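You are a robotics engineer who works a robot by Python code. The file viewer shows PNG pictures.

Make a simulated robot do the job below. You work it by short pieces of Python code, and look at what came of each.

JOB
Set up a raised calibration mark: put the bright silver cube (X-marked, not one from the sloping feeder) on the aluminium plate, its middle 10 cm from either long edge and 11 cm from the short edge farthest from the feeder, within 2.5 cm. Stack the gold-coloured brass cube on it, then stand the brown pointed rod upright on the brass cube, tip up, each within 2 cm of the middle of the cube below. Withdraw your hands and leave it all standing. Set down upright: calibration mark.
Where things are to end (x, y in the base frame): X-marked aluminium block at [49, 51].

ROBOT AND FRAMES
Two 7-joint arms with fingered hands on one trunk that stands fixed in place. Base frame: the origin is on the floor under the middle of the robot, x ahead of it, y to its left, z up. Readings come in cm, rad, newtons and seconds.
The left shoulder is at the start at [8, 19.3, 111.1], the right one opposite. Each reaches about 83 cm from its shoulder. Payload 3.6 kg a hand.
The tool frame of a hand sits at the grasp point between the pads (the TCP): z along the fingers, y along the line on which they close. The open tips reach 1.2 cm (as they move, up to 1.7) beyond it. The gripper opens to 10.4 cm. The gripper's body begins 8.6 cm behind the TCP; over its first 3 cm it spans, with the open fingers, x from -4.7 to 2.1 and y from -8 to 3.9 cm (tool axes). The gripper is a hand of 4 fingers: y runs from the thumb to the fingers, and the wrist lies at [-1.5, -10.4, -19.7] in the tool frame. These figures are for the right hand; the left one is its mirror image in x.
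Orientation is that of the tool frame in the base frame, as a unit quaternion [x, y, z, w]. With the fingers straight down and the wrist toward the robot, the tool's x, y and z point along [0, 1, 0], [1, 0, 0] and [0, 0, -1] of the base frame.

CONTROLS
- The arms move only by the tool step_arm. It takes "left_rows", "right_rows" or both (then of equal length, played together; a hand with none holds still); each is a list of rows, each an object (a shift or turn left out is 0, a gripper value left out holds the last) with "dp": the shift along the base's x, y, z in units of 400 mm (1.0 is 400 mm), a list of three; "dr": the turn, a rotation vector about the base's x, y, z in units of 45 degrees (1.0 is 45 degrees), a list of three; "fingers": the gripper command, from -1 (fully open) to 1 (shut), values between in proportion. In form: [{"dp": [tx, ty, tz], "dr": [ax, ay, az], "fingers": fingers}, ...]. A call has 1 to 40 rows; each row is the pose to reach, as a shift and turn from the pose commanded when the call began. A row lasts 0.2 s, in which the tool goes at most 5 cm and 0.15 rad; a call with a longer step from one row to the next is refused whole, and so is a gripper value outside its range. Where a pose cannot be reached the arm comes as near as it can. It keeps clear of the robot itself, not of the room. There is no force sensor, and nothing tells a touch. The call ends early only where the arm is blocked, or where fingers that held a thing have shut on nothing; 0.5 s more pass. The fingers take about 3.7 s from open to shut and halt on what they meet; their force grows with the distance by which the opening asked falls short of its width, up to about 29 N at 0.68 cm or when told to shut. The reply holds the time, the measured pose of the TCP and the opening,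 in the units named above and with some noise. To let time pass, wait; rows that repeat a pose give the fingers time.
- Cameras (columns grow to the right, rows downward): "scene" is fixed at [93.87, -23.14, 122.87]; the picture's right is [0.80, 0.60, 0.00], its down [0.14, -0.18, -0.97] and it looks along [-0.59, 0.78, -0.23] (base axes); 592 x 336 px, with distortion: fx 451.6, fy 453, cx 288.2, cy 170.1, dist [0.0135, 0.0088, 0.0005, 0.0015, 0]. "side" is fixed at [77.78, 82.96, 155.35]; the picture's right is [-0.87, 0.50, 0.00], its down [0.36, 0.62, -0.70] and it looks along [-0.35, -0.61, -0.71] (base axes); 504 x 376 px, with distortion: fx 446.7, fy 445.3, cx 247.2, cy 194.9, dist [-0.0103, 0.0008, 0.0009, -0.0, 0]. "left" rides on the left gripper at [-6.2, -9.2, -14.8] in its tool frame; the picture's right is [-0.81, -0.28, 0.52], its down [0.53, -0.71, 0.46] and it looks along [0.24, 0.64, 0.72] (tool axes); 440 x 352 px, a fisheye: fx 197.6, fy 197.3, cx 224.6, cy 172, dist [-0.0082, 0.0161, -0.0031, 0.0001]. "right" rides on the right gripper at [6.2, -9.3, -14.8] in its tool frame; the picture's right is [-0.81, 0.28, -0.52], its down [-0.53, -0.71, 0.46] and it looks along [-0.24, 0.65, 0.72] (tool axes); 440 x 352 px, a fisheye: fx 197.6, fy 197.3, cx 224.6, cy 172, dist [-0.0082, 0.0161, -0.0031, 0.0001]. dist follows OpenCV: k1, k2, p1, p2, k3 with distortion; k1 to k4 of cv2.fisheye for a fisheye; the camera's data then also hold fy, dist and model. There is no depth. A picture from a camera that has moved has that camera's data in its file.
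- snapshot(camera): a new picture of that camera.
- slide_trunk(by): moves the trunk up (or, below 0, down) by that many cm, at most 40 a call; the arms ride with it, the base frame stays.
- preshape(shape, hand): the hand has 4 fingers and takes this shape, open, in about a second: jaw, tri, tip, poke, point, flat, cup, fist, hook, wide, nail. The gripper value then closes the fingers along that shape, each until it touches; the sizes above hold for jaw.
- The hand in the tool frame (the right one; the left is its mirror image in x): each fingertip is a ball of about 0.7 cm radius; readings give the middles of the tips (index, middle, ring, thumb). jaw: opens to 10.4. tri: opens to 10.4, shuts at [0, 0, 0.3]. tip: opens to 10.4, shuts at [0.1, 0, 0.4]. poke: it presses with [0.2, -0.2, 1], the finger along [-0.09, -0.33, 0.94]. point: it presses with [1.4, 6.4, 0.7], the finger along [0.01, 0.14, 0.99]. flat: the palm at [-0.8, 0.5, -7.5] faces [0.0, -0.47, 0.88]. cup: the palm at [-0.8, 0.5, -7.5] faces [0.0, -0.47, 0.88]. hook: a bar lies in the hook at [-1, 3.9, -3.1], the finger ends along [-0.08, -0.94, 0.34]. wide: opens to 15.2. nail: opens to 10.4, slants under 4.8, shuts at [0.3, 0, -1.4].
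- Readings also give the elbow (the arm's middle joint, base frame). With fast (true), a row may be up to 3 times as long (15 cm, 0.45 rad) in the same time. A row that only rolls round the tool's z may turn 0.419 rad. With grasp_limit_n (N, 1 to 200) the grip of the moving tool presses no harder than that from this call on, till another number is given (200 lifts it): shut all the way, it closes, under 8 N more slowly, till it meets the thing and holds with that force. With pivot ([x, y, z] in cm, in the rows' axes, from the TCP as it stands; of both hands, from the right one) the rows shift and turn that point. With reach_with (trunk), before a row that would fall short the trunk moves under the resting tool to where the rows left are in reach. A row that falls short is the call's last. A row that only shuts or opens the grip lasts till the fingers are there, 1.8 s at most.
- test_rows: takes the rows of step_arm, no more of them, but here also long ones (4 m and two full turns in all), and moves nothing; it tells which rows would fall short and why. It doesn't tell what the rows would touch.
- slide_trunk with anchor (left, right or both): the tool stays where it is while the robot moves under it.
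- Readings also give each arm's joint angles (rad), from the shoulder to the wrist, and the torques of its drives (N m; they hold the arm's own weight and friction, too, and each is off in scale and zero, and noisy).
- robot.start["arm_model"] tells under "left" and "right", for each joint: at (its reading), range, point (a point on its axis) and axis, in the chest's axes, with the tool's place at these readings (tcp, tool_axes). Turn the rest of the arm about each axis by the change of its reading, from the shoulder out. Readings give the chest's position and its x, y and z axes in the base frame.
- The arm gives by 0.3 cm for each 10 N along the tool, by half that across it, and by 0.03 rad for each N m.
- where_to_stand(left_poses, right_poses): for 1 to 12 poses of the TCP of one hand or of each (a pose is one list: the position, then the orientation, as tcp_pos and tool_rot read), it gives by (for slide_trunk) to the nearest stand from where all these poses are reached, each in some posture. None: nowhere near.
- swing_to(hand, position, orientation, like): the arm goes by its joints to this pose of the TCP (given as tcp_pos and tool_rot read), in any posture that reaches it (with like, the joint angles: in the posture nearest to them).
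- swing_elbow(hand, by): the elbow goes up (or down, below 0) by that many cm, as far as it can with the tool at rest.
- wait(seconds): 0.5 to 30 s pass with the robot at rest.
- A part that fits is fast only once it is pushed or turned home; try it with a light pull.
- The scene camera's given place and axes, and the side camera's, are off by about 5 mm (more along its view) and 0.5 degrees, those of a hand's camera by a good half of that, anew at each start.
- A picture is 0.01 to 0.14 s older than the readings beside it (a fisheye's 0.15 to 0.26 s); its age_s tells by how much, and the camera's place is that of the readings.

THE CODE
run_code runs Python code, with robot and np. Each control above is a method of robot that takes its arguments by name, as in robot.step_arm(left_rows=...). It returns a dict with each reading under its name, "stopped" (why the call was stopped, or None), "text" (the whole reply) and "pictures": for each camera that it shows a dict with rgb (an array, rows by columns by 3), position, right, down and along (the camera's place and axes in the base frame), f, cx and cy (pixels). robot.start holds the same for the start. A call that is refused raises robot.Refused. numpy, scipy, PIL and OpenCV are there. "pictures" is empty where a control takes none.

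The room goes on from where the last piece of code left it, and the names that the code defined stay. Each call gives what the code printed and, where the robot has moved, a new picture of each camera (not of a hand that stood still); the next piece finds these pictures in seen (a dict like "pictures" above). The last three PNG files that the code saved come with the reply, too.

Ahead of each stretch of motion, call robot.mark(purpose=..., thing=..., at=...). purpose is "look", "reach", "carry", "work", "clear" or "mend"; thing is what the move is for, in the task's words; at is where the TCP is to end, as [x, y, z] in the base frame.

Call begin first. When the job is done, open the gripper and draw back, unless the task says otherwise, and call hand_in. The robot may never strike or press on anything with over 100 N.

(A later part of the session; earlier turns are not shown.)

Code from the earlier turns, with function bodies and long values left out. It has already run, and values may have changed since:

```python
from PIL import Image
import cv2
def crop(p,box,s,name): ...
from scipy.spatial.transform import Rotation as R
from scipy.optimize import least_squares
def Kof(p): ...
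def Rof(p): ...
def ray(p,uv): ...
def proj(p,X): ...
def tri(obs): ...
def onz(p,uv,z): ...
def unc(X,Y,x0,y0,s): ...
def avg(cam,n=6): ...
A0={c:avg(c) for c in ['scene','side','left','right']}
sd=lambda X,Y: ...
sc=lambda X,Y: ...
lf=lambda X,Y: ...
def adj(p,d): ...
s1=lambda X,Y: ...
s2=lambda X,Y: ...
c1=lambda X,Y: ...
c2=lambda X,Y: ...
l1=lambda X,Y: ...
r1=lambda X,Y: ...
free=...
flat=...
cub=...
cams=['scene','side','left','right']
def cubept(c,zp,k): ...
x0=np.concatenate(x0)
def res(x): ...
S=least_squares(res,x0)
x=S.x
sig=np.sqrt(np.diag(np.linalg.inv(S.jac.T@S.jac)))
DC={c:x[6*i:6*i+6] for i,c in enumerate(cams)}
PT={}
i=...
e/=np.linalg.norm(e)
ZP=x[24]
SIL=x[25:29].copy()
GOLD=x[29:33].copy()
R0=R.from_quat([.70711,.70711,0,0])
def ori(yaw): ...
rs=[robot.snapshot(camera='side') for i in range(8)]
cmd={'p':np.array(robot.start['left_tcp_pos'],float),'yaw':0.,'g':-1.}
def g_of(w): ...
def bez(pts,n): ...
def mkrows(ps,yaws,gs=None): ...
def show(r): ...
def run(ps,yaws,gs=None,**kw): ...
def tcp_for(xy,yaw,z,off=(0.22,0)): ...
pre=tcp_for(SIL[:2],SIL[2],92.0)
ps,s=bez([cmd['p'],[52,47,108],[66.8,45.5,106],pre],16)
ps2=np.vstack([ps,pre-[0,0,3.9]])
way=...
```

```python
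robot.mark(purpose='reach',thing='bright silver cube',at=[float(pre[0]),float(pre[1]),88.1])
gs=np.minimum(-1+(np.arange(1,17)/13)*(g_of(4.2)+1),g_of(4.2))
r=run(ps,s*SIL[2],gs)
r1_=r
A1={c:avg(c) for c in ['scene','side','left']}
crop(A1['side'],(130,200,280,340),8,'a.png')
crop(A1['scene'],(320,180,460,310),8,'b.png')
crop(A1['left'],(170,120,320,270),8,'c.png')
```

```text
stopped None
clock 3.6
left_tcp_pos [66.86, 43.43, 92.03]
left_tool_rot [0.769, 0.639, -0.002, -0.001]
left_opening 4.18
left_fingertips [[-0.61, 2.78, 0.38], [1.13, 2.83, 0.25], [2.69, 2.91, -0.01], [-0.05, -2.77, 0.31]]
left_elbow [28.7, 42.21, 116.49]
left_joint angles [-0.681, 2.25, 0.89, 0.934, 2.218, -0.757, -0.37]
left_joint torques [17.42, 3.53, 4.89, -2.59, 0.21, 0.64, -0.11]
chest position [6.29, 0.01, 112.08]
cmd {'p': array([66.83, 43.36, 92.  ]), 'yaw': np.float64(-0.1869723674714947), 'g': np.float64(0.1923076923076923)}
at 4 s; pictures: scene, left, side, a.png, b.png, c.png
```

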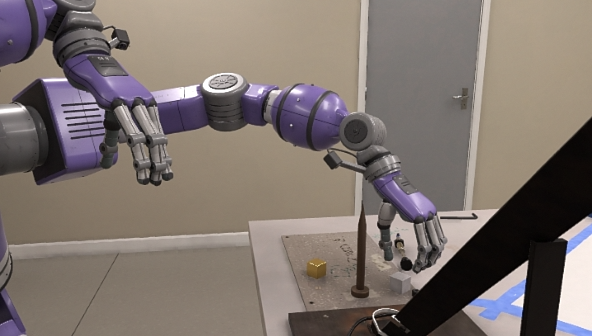

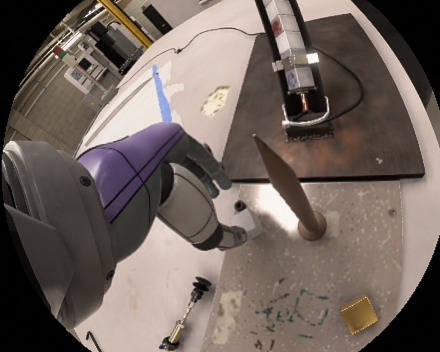

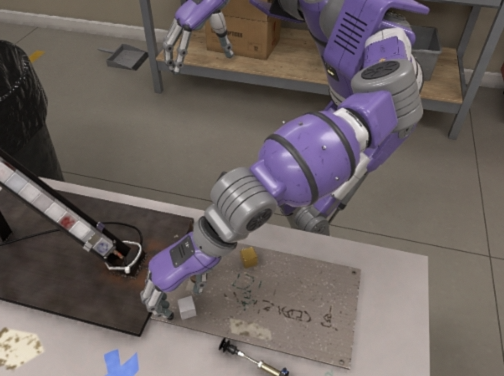

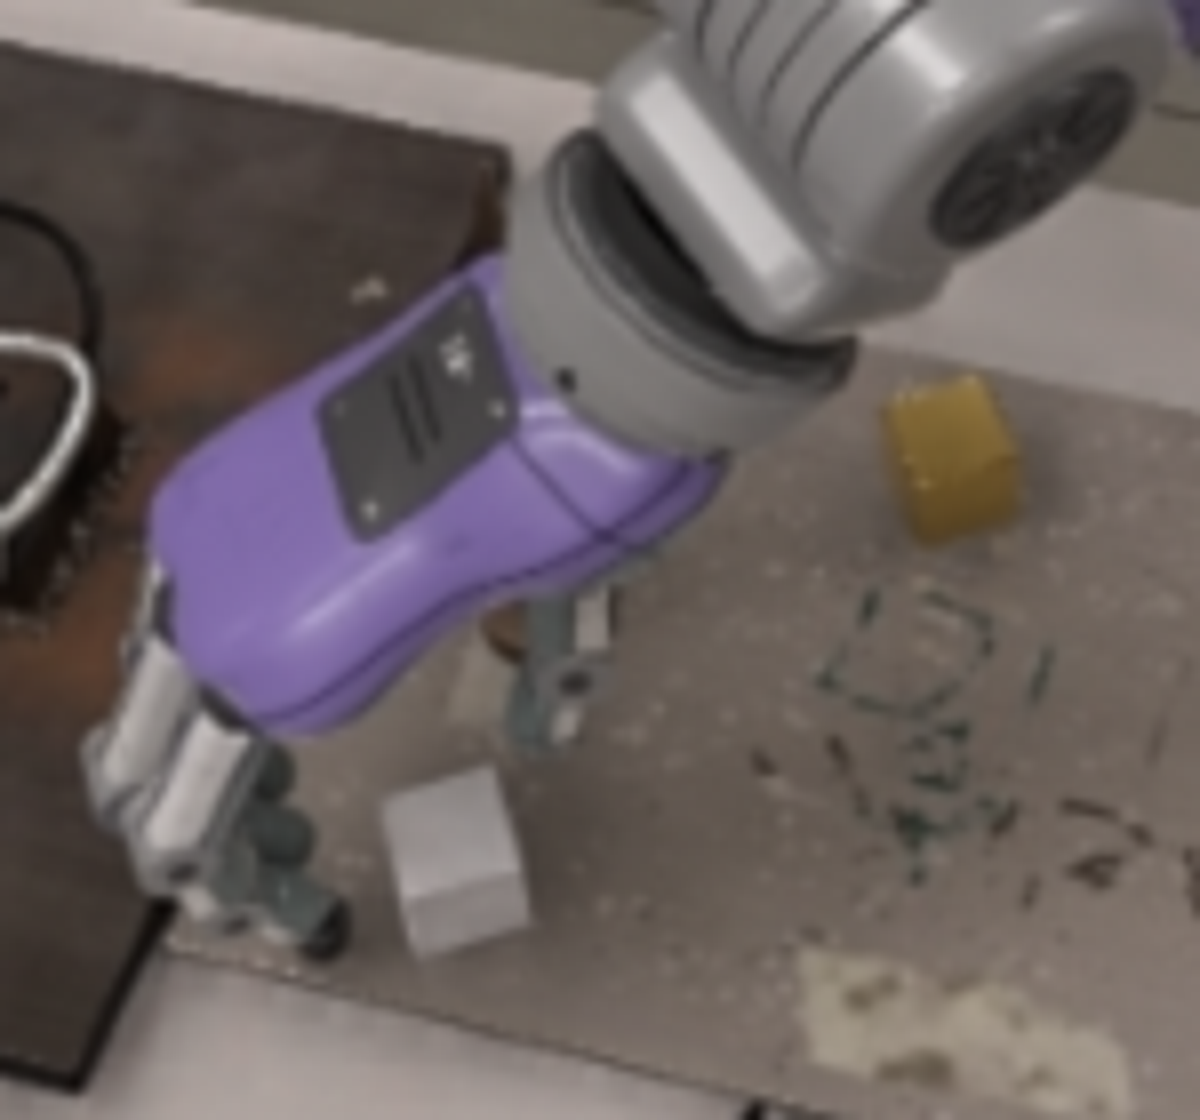

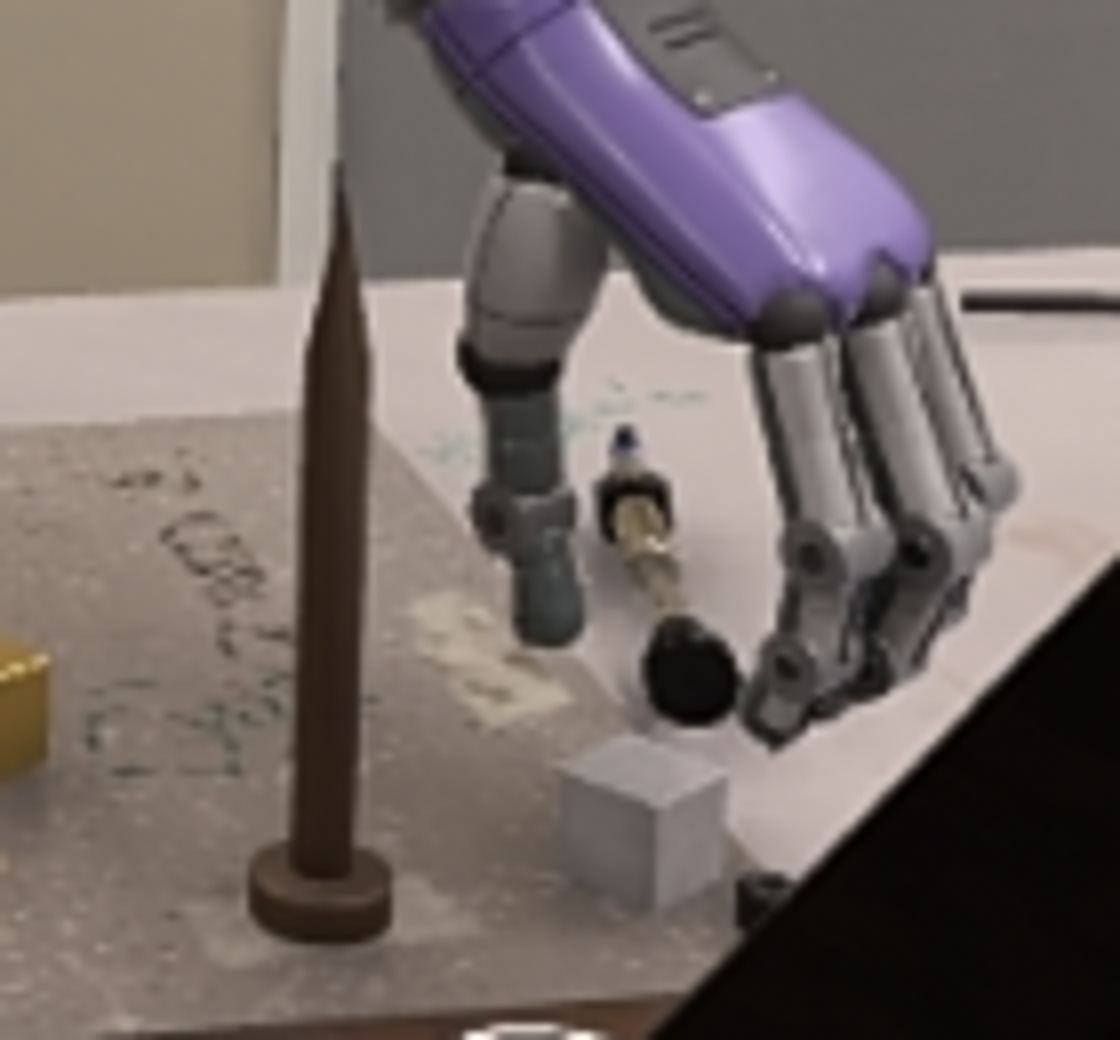

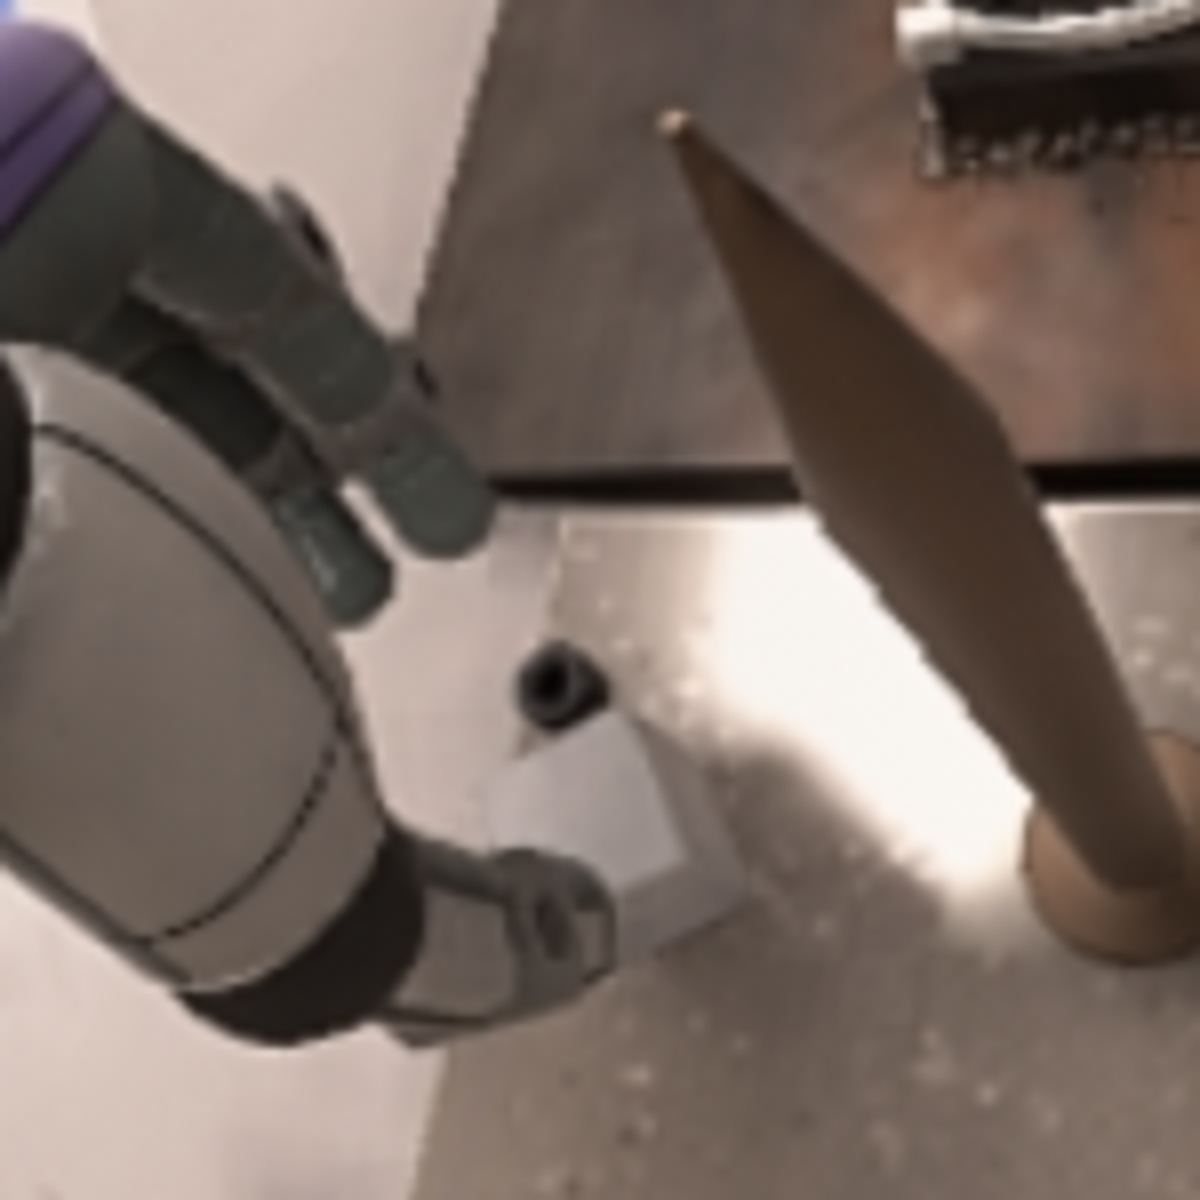

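```python
def tips(r): return np.array(r['left_tcp_pos'])+R.from_quat(r['left_tool_rot']).apply(np.array(r['left_fingertips']))
def adjc(p,d):
    M=Rof(p).T; return adj(p,np.r_[M@d[:3],M@d[3:]])
DCc={c:np.r_[Rof(A0[c])@DC[c][:3],Rof(A0[c])@DC[c][3:]] for c in cams}
def overlay(p,cam,box,s,name,cubes=(),balls=(),pts=()):
    q=adjc(p,DCc[cam])
    im=Image.fromarray(np.asarray(p['rgb']).astype(np.uint8)).crop(box); im=np.array(im.resize((im.width*s,im.height*s),Image.BICUBIC))
    T=lambda X:tuple(int(round(v)) for v in (proj(q,X)[0]-box[:2]+.5)*s-.5)
    for c,z in cubes:
        ks=[(-1,-1),(1,-1),(1,1),(-1,1)]
        for i in range(4):
            a,b=ks[i],ks[(i+1)%4]
            for u,v in [((*a,1),(*b,1)),((*a,0),(*b,0)),((*a,0),(*a,1))]: cv2.line(im,T(cubept(c,z,u)),T(cubept(c,z,v)),(255,0,0),1)
    for b in balls:
        d=b-q['position'];d/=np.linalg.norm(d);e=np.cross(d,[0,0,1]);e/=np.linalg.norm(e)
        cv2.circle(im,T(b),int(np.linalg.norm(np.subtract(T(b+.7*e),T(b)))),(0,255,0),1)
    for b in pts: cv2.drawMarker(im,T(b),(0,255,255),cv2.MARKER_CROSS,14,1)
    Image.fromarray(im).save(name)
kw=dict(cubes=[(SIL,ZP),(GOLD,ZP)],balls=tips(r1_),pts=list(PT.values()))
overlay(A1['side'],'side',(130,250,230,340),10,'a.png',**kw)
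overlay(A1['scene'],'scene',(345,220,445,310),10,'b.png',**kw)
overlay(A1['left'],'left',(200,120,440,352),5,'c.png',**kw)
```

```text
at 4 s; pictures: a.png, b.png, c.png
```

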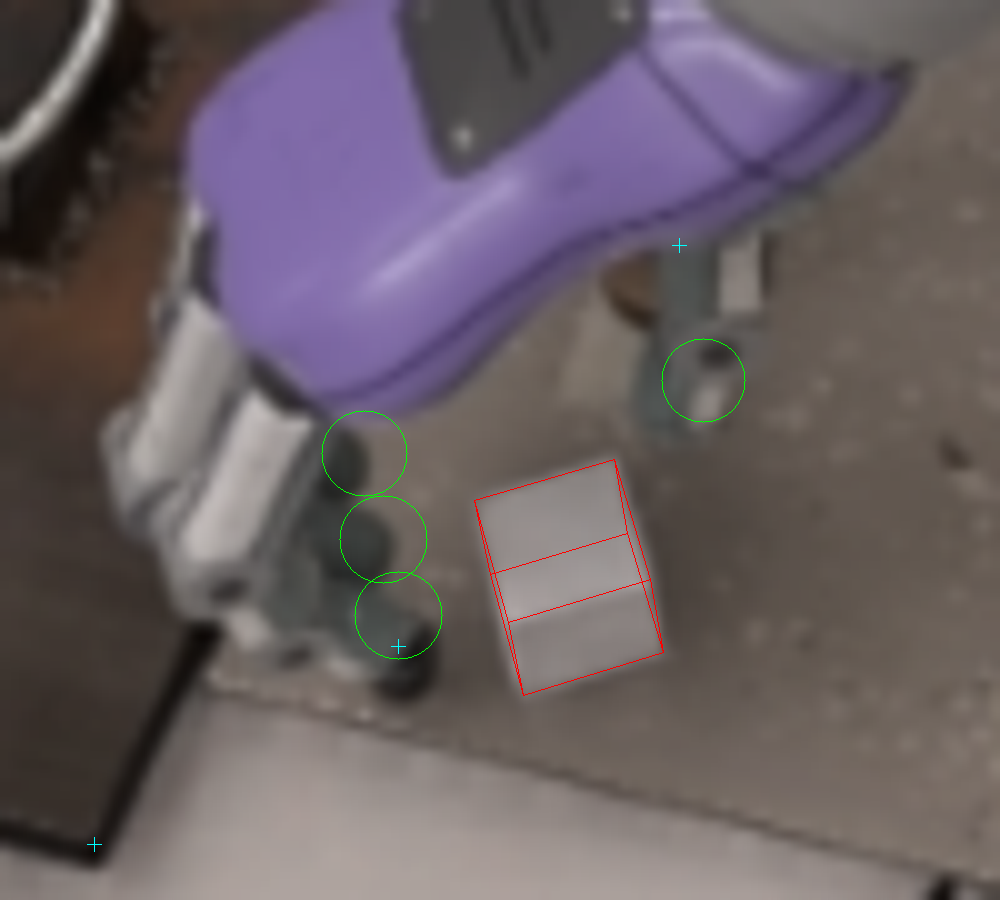

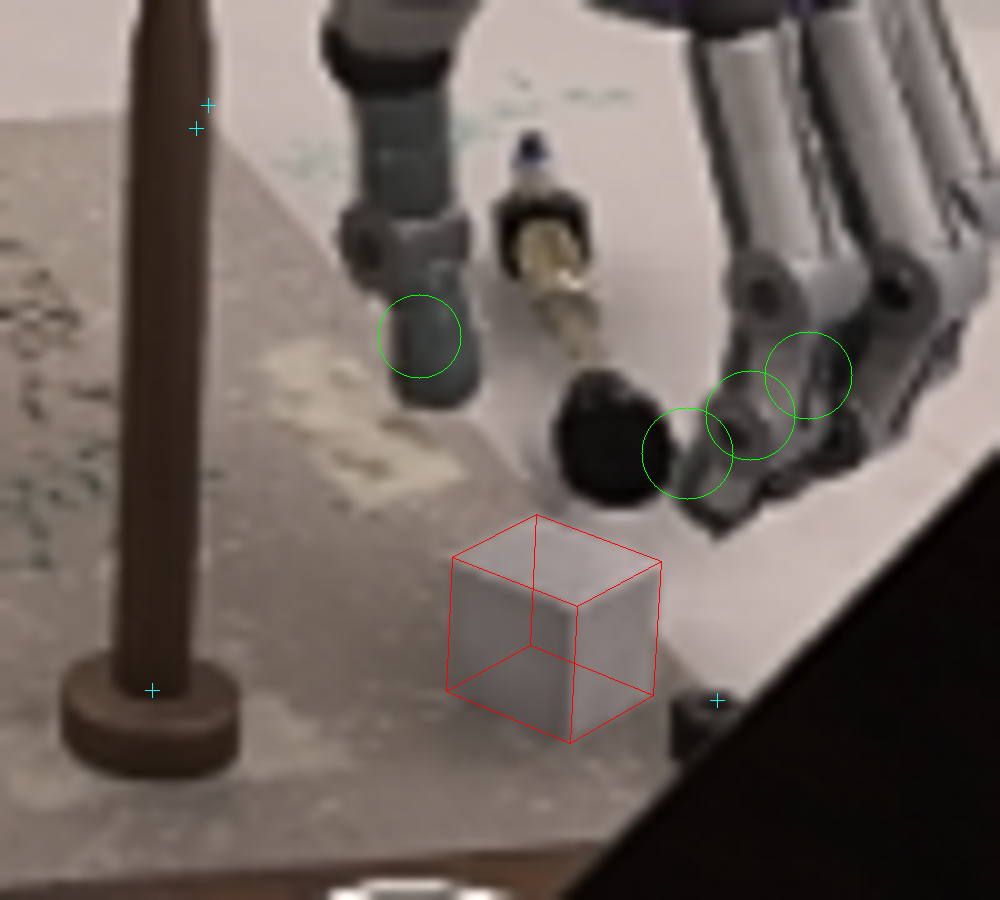

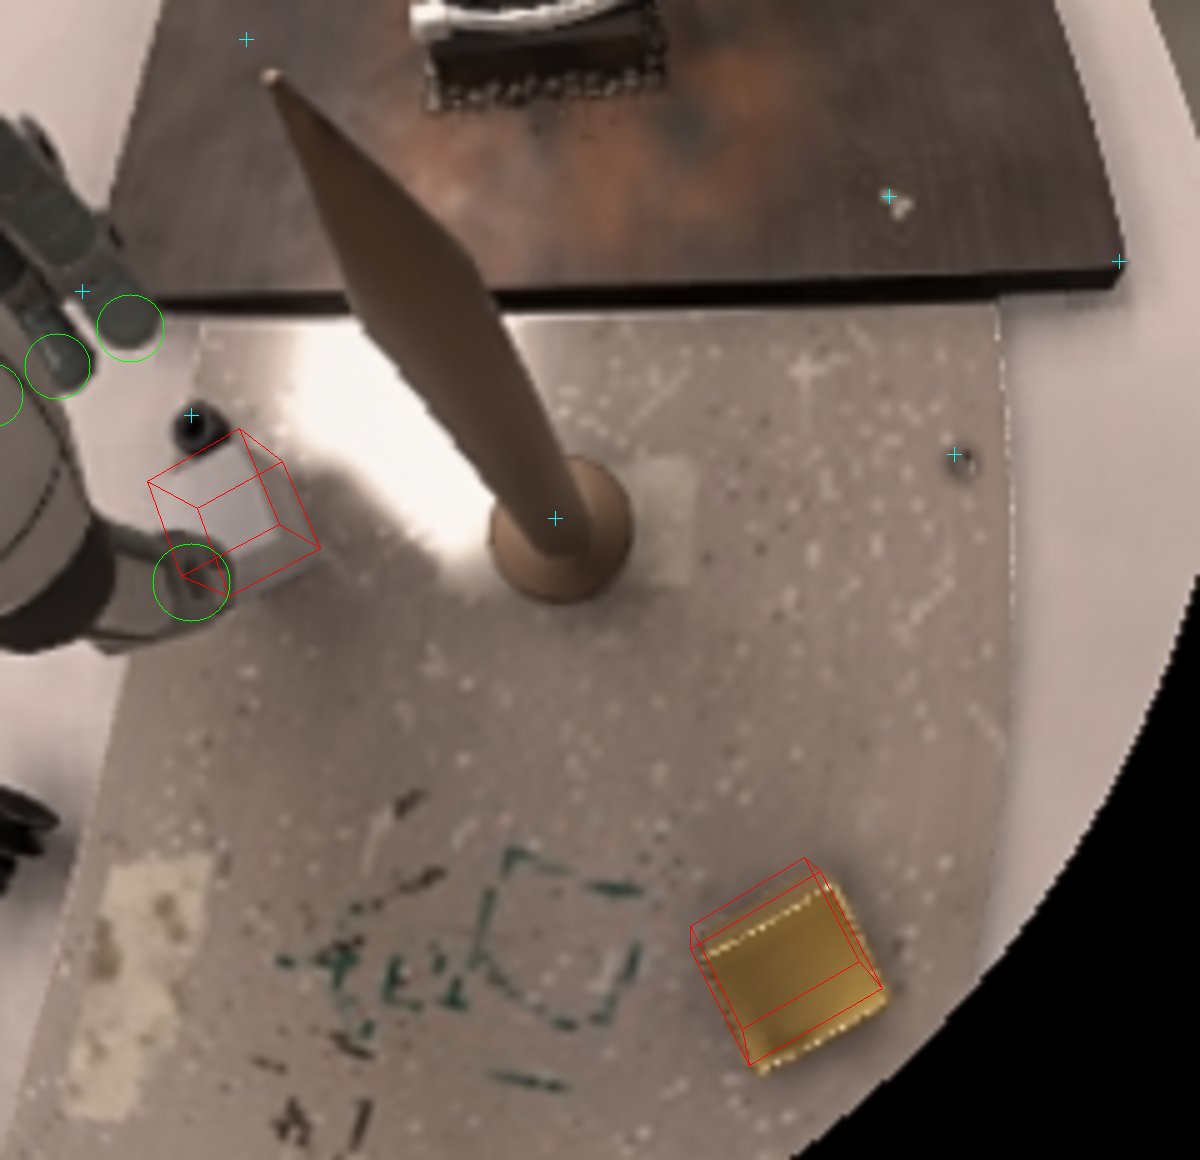

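```python
VIEW={'scene':('scene',A0['scene']),'side':('side',A0['side']),'left':('left',A0['left']),'right':('right',A0['right']),'L1':('left',A1['left'])}
m1=lambda X,Y:('L1',unc(X,Y,170,120,8)); m2=lambda X,Y:('L1',unc(X,Y,200,120,5))
s3=lambda X,Y:('side',unc(X,Y,130,250,10)); c3=lambda X,Y:('scene',unc(X,Y,345,220,10))
free['tip'].append(m1(672,120)); free['dc'].append(m2(1127,266)); free['speck'].append(m2(897,203)); free['rb'].append(m2(557,533)); free['bolt'].append(m1(551,687))
flat['h1'].append(m2(961,461))
cub['silver']+=[((1,-1,1),m1(626,708)),((-1,-1,1),m1(692,860)),((-1,-1,0),m1(756,896)),((1,1,1),m1(480,788))]
cub['gold']+=[((1,-1,1),m2(834,881)),((-1,-1,1),m2(890,1002)),((-1,1,1),m2(757,1079)),((1,1,1),m2(697,956))]
T1=tips(r1_)
known=[(T1[0],m1(437,497),1.5),(T1[1],m1(337,572),1.5),(T1[3],c3(438,368),.8),(T1[0],c3(720,484),.8),(T1[3],s3(672,402),.8),(T1[1],s3(351,548),.8),(T1[0],s3(328,465),.8)]
xi=np.r_[np.concatenate([DCc[c] for c in cams]),x[24:],np.zeros(6)]
def res(x):
    r=[];C={}
    for i,c in enumerate(cams):
        d=x[6*i:6*i+6]; w=1.2 if i<2 else (.6 if i==2 else .9)
        r+=list(d[:3]/(.35*w))+list(d[3:]/(np.radians(.33)*w))
    for v,(c,p) in VIEW.items(): i=cams.index(c); C[v]=adjc(p,x[6*i:6*i+6])
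    C['left']=adj(C['left'],x[-6:]); r+=list(x[-6:-3]/.2)+list(x[-3:]/.005)
    zp=x[24]
    for j,n in enumerate(cub):
        for k,(c,u) in cub[n]: r+=list((proj(C[c],cubept(x[25+4*j:29+4*j],zp,k))[0]-u)/.4)
    i=33
    for k,o in free.items():
        for c,u in o: r+=list((proj(C[c],x[i:i+3])[0]-u)/.4)
        i+=3
    for k,o in flat.items():
        for c,u in o: r+=list((proj(C[c],[*x[i:i+2],zp])[0]-u)/.4)
        i+=2
    for X,(c,u),w in known: r+=list((proj(C[c],X)[0]-u)/w)
    return np.array(r)
S=least_squares(res,xi); x2=S.x
print(np.sqrt(np.mean(S.fun**2)),S.fun[-14:])
DCc={c:x2[6*i:6*i+6] for i,c in enumerate(cams)}
for c in cams: print(c,DCc[c][:3],np.degrees(DCc[c][3:]))
print(x2[-6:])
ZP=x2[24]; SIL=x2[25:29].copy(); GOLD=x2[29:33].copy(); print(ZP,SIL,np.degrees(SIL[2]),GOLD,np.degrees(GOLD[2]))
i=33;PT={}
for k in free: PT[k]=x2[i:i+3];i+=3
for k in flat: PT[k]=np.r_[x2[i:i+2],ZP];i+=2
for k in PT: print(k,PT[k])
e=PT['k2']-PT['k1'];print(np.linalg.norm(e));e/=np.linalg.norm(e)
print('target',(PT['k1']+PT['k2'])/2+11*np.array([e[1],-e[0],0]))
```

```text
0.7626511085469109 [ 1.16  1.53 -0.04  0.41  0.81 -1.03 -0.51 -0.61 -0.2  -0.91 -0.31  0.7
  0.29  0.27]
scene [-0.12  0.34  0.2 ] [0.62 0.02 0.24]
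side [ 0.81 -0.14  0.69] [-0.1  -0.18 -0.06]
left [-0.34  0.14 -0.03] [-0.26  0.26  0.1 ]
right [ 0.1   0.11 -0.6 ] [ 0.21  0.08 -0.32]
[ 0.04  0.14  0.06 -0.    0.    0.  ]
86.39160766180905 [66.33 43.74 -0.19  2.42] -10.639569371230966 [52.08 39.97 -0.15  2.49] -8.45713304342382
tip [ 61.62  38.41 102.19]
dc [56.61 25.49 87.03]
dc2 [75.   44.02 86.99]
speck [61.59 28.15 87.19]
rb [61.74 38.41 87.23]
bolt [69.28 43.36 87.31]
h1 [56.94 31.2  86.39]
h2 [36.5  51.62 86.39]
k1 [34.91 51.62 86.39]
k2 [48.57 65.42 86.39]
h3 [49.05 63.95 86.39]
19.423820271981302
target [49.56 50.78 86.39]
at 4 s; pictures: none, as the robot has not moved
```

```python
YAW=cmd['yaw']
gp=tcp_for(SIL[:2],YAW,88.33)-[0.02,0.04,0]
robot.mark(purpose='reach',thing='bright silver cube',at=gp.tolist())
ps,s=bez([cmd['p'],gp+[0,0,2.6],gp+[0,0,1.5],gp],6)
ps=np.vstack([ps,gp]); gs=[None,None,None,g_of(3.8),g_of(3.4),g_of(3.4),1.]
r=run(ps,[YAW]*7,gs,grasp_limit_n=12)
print(r['text'])
rg=r
A2={c:avg(c,4) for c in ['scene','side','left']}
kw=dict(cubes=[(SIL,ZP),(GOLD,ZP)],balls=tips(r),pts=list(PT.values()))
overlay(A2['side'],'side',(130,250,230,340),10,'a.png',**kw)
overlay(A2['scene'],'scene',(345,220,445,310),10,'b.png',**kw)
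overlay(A2['left'],'left',(180,140,300,260),8,'c.png',**kw)
```

```text
stopped None
clock 6.7
left_tcp_pos [66.35, 43.5, 88.35]
left_tool_rot [0.769, 0.639, -0.001, 0.0]
left_opening 2.06
left_fingertips [[-0.57, 1.72, 0.44], [1.09, 1.81, 0.41], [2.73, 1.17, -0.01], [0.05, -1.83, 0.27]]
left_elbow [28.43, 42.66, 114.56]
left_joint angles [-0.744, 2.229, 0.892, 0.969, 2.217, -0.679, -0.38]
left_joint torques [17.16, 2.76, 4.84, -2.67, 0.18, 0.48, -0.09]
chest position [6.29, 0.01, 112.08]
cmd {'p': array([66.27, 43.48, 88.33]), 'yaw': np.float64(-0.1869723674714947), 'g': 1.0}
clock: 6.7
left_tcp_pos: [66.35, 43.5, 88.35]
left_tool_rot: [0.769, 0.639, -0.001, 0.0]
left_opening: 2.06
left_shape: jaw
left_fingertips: [[-0.57, 1.72, 0.44], [1.09, 1.81, 0.41], [2.73, 1.17, -0.01], [0.05, -1.83, 0.27]]
left_joint angles: [-0.744, 2.229, 0.892, 0.969, 2.217, -0.679, -0.38]
left_joint torques: [17.16, 2.76, 4.84, -2.67, 0.18, 0.48, -0.09]
left_elbow: [28.43, 42.66, 114.56]
right_tcp_pos: [44.74, 8.87, 110.91]
right_tool_rot: [0.707, 0.707, -0.001, 0.0]
right_opening: 10.38
right_shape: jaw
right_fingertips: [[0.53, 5.77, 0.29], [-1.2, 5.85, 0.39], [-2.74, 5.87, -0.03], [0.0, -5.92, 0.17]]
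right_joint angles: [2.536, 0.136, -1.328, 1.782, -1.768, 1.82, -1.55]
right_joint torques: [13.6, 2.31, 6.64, -1.09, -0.46, -0.1, 0.12]
right_elbow: [36.44, -20.75, 124.16]
left joints allow a turn about the tool's z of: [0.349, -1.571]
trunk travel left (down, up): [-34.3, 19.3]
chest position: [6.29, 0.01, 112.08]
chest axes: [[0.8478, 0.0, -0.5303], [0.0, 1.0, 0.0], [0.5303, 0.0, 0.8478]]
at 7 s; pictures: scene, left, side, a.png, b.png, c.png
```

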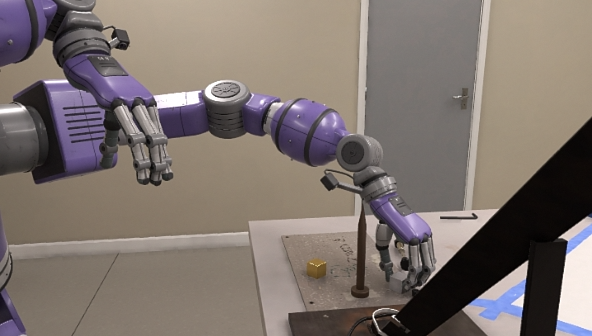

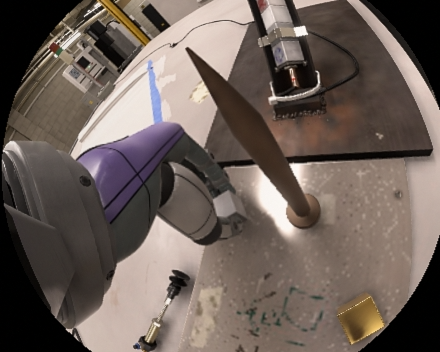

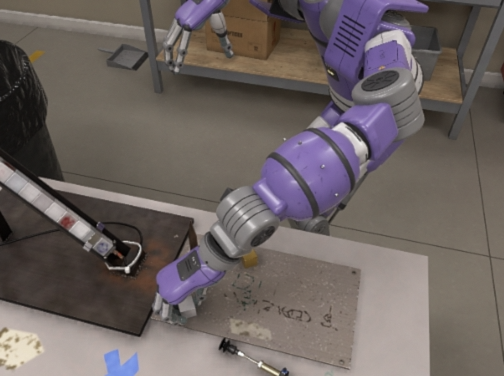

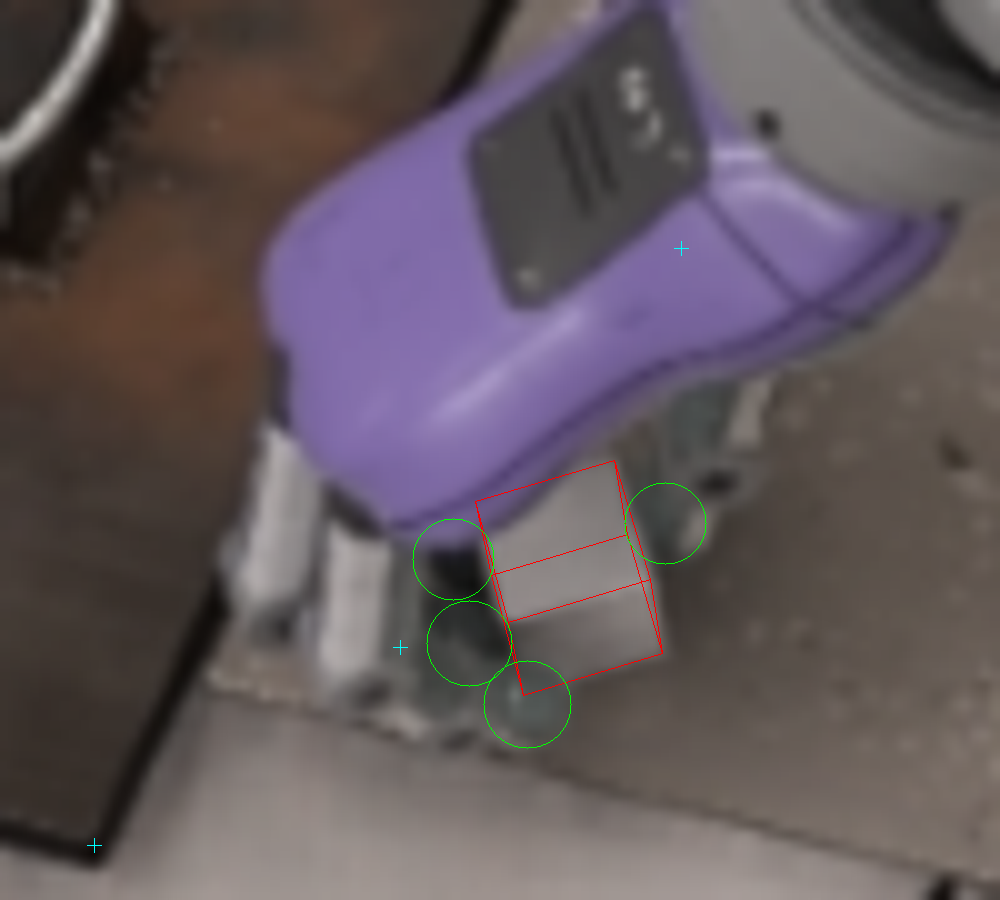

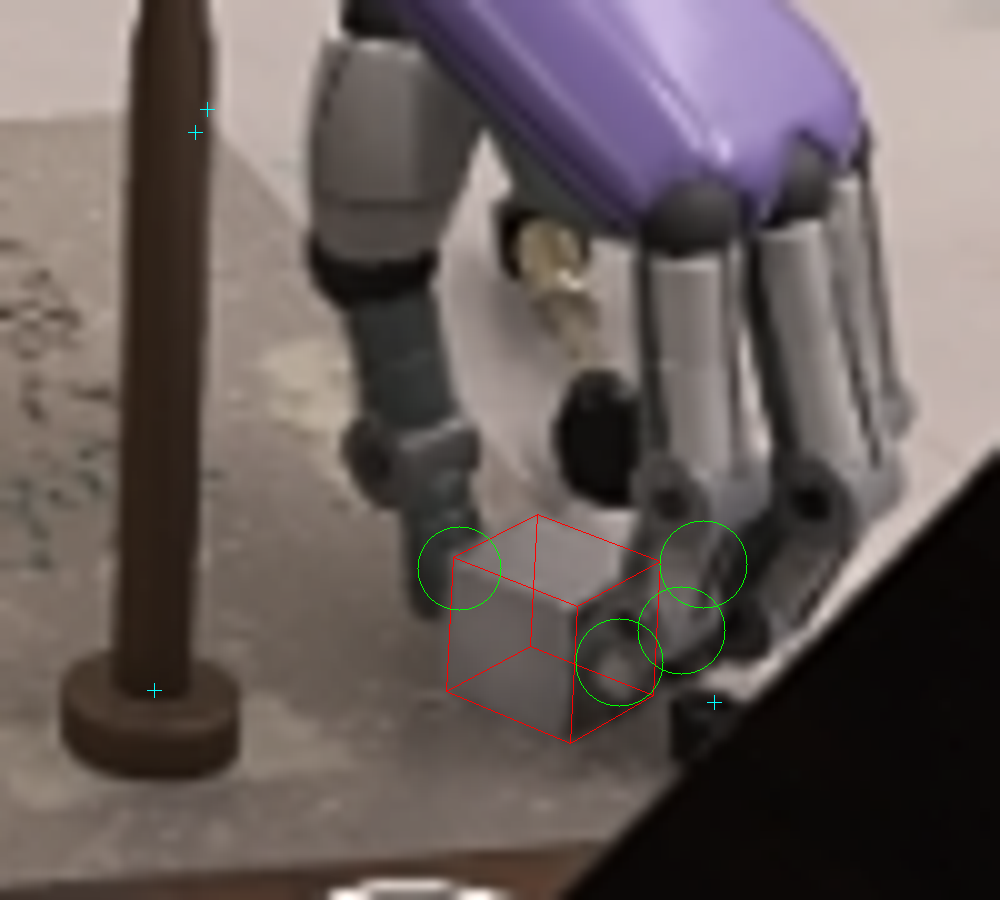

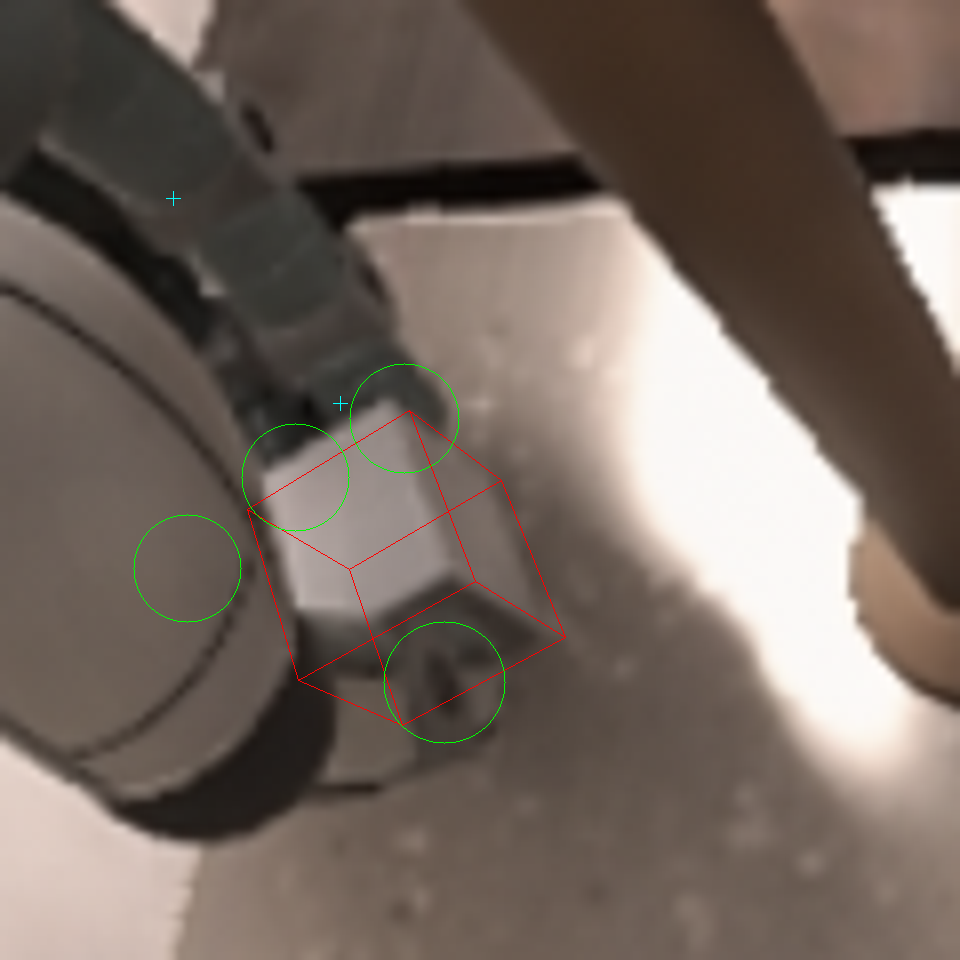

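```python
TGT=np.array([49.35,50.85]); Y2=float(GOLD[2])
pl=tcp_for(TGT,Y2,gp[2])-[0.02,0.04,0]
robot.mark(purpose='carry',thing='bright silver cube',at=pl.tolist())
ps,s=bez([cmd['p'],cmd['p']+[0,0,5],cmd['p']+[-1,3,8],pl+[0,0,8],pl+[0,0,5],pl+[0,0,1.2]],14)
r=run(ps,YAW+s*(Y2-YAW))
A3={c:avg(c,4) for c in ['scene','side','left']}
S2=np.r_[TGT,Y2,SIL[3]]
kw=dict(cubes=[(S2,ZP+1.2),(GOLD,ZP)],balls=tips(r),pts=list(PT.values()))
overlay(A3['side'],'side',(235,240,335,330),10,'a.png',**kw)
overlay(A3['scene'],'scene',(290,200,390,290),10,'b.png',**kw)
overlay(A3['left'],'left',(180,140,300,260),8,'c.png',**kw)
```

```text
stopped stopped in row 10 (left hand): the held thing left the tool; the commanded pose is now the measured one
clock 8.9
left_tcp_pos [53.43, 49.26, 94.42]
left_tool_rot [0.761, 0.649, 0.002, 0.004]
left_opening 0.2
left_fingertips [[-0.53, 0.91, 0.39], [1.07, 0.87, 0.34], [2.66, 0.52, -0.03], [0.05, -0.91, 0.27]]
left_elbow [14.59, 49.5, 114.7]
left_joint angles [-0.199, 1.735, 0.721, 1.468, 1.813, -0.897, -0.194]
left_joint torques [10.13, 11.05, 6.9, -1.23, 0.24, 0.54, -0.14]
chest position [6.26, 0.03, 112.08]
cmd {'p': array([49.3 , 50.59, 89.53]), 'yaw': np.float64(-0.14760481688695423), 'g': 1.0}
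at 9 s; pictures: scene, left, side, a.png, b.png, c.png
```

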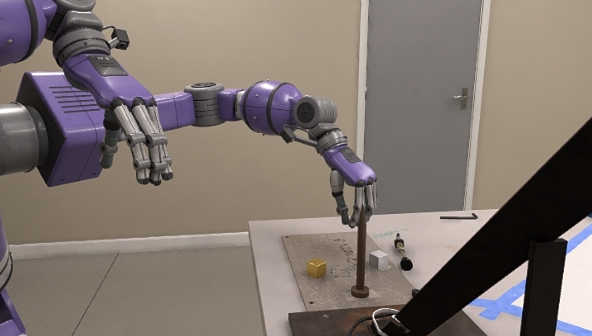

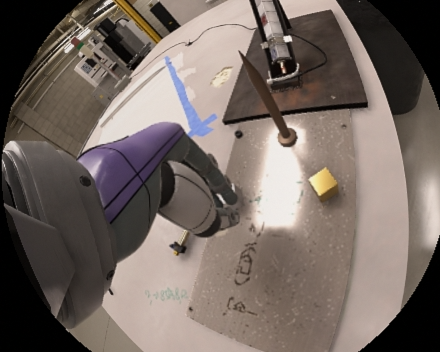

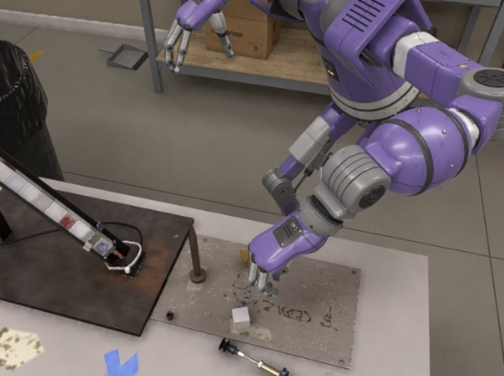

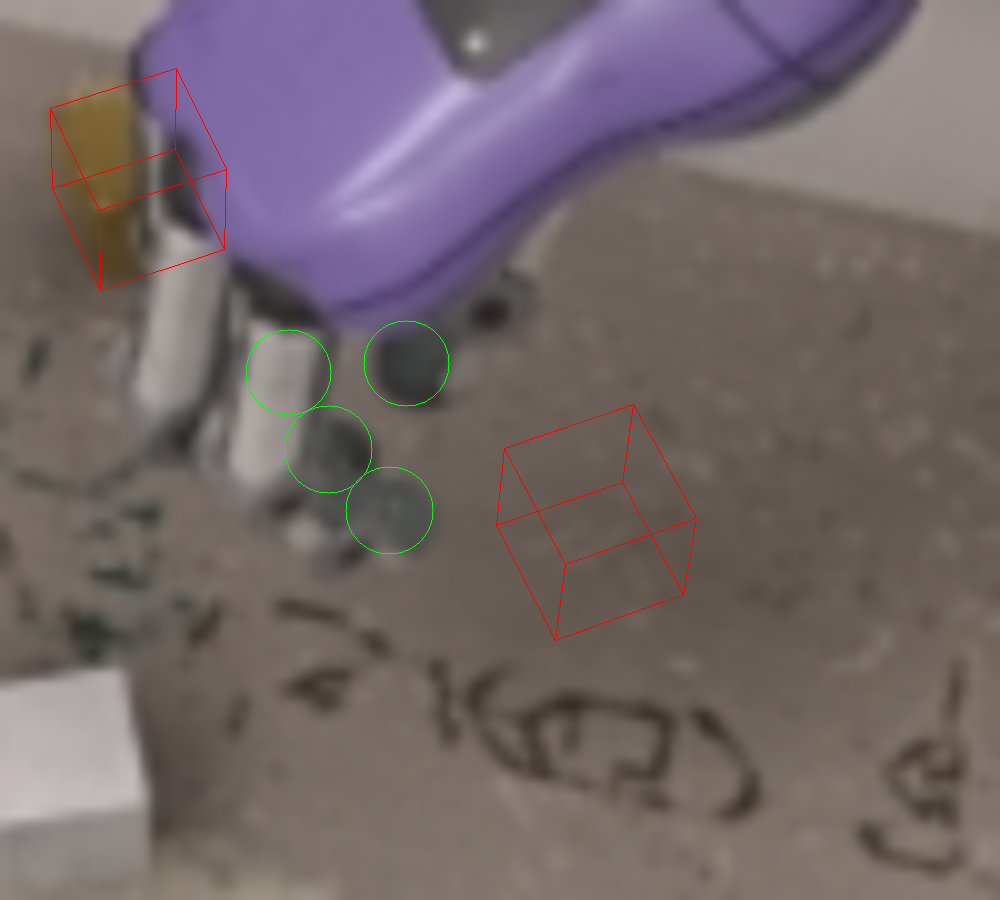

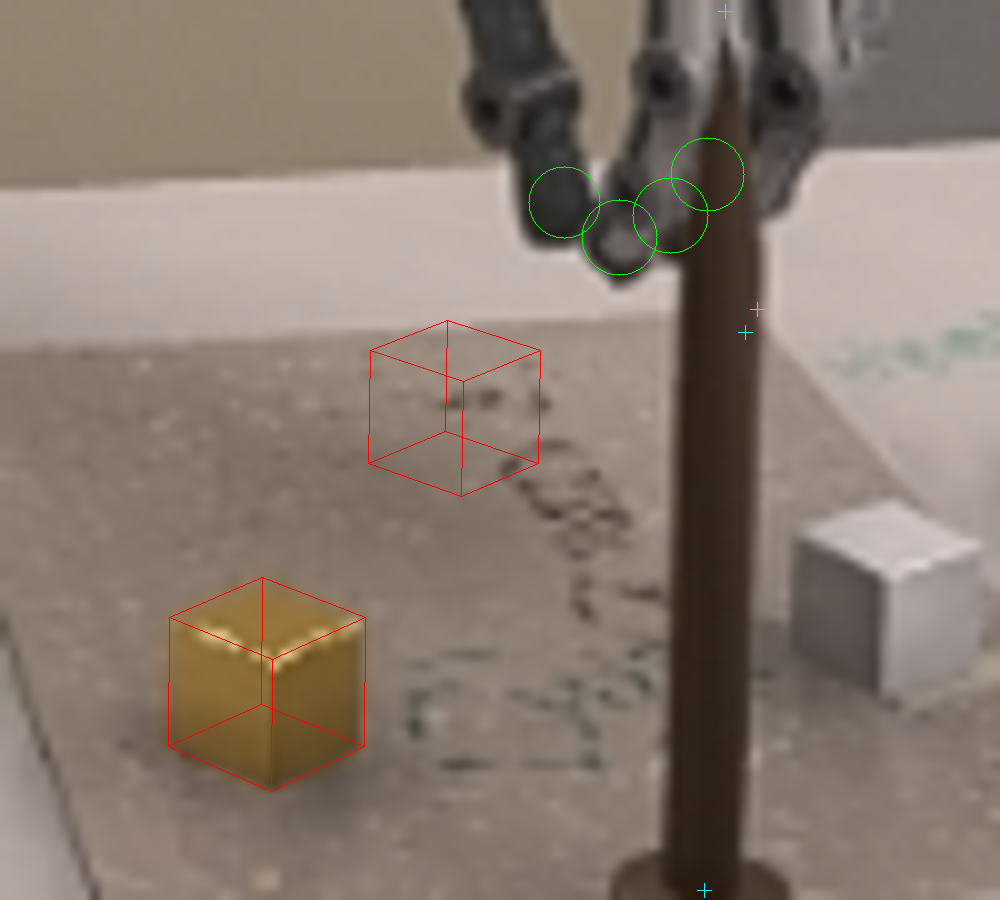

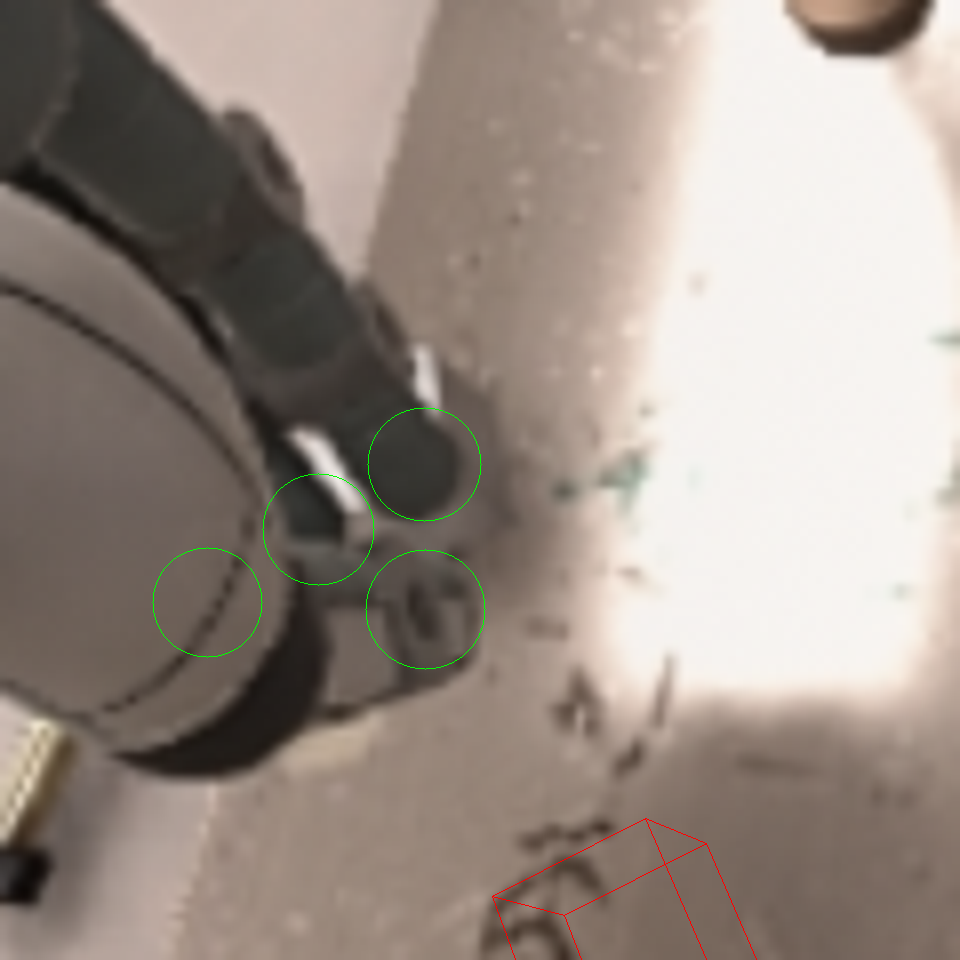

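```python
print(r['text'])
r3=r
crop(A3['side'],(220,295,265,340),20,'a.png')
crop(A3['scene'],(360,240,400,280),22,'b.png')
def enh(p,box,s):
    a=np.asarray(p['rgb'],np.float32)[box[1]:box[3],box[0]:box[2]]
    lo,hi=np.percentile(a,[25,99.5]); a=np.clip((a-lo)/(hi-lo),0,1)*255
    return cv2.resize(a,(s,s),interpolation=cv2.INTER_CUBIC).clip(0,255).astype(np.uint8)
Image.fromarray(np.vstack([np.hstack([enh(A0['side'],(172,292,202,322),400),enh(A0['scene'],(385,267,415,297),400),enh(A2['left'],(205,183,253,231),400)]),
 np.hstack([enh(A3['side'],(226,303,256,333),400),enh(A3['scene'],(364,245,394,275),400),enh(A1['left'],(223,200,271,248),400)])])).save('c.png')
```

```text
clock: 8.9
left_tcp_pos: [53.43, 49.26, 94.42]
left_tool_rot: [0.761, 0.649, 0.002, 0.004]
left_opening: 0.2
left_shape: jaw
left_fingertips: [[-0.53, 0.91, 0.39], [1.07, 0.87, 0.34], [2.66, 0.52, -0.03], [0.05, -0.91, 0.27]]
left_joint angles: [-0.199, 1.735, 0.721, 1.468, 1.813, -0.897, -0.194]
left_joint torques: [10.13, 11.05, 6.9, -1.23, 0.24, 0.54, -0.14]
left_elbow: [14.59, 49.5, 114.7]
right_tcp_pos: [44.71, 8.89, 110.92]
right_tool_rot: [0.707, 0.707, -0.001, 0.0]
right_opening: 10.38
right_shape: jaw
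right_fingertips: [[0.53, 5.77, 0.29], [-1.2, 5.85, 0.39], [-2.74, 5.87, -0.03], [0.0, -5.92, 0.17]]
right_joint angles: [2.534, 0.136, -1.328, 1.782, -1.766, 1.82, -1.55]
right_joint torques: [13.63, 1.77, 6.89, -0.82, -0.52, 0.05, 0.13]
right_elbow: [36.44, -20.75, 124.16]
left joints allow a turn about the tool's z of: [1.047, -2.793]
trunk travel left (down, up): [-34.3, 19.3]
chest position: [6.26, 0.03, 112.08]
chest axes: [[0.848, -0.0002, -0.53], [0.0001, 1.0, -0.0002], [0.53, 0.0001, 0.848]]
stopped in row 10 (left hand): the held thing left the tool; the commanded pose is now the measured one
at 9 s; pictures: a.png, b.png, c.png
```

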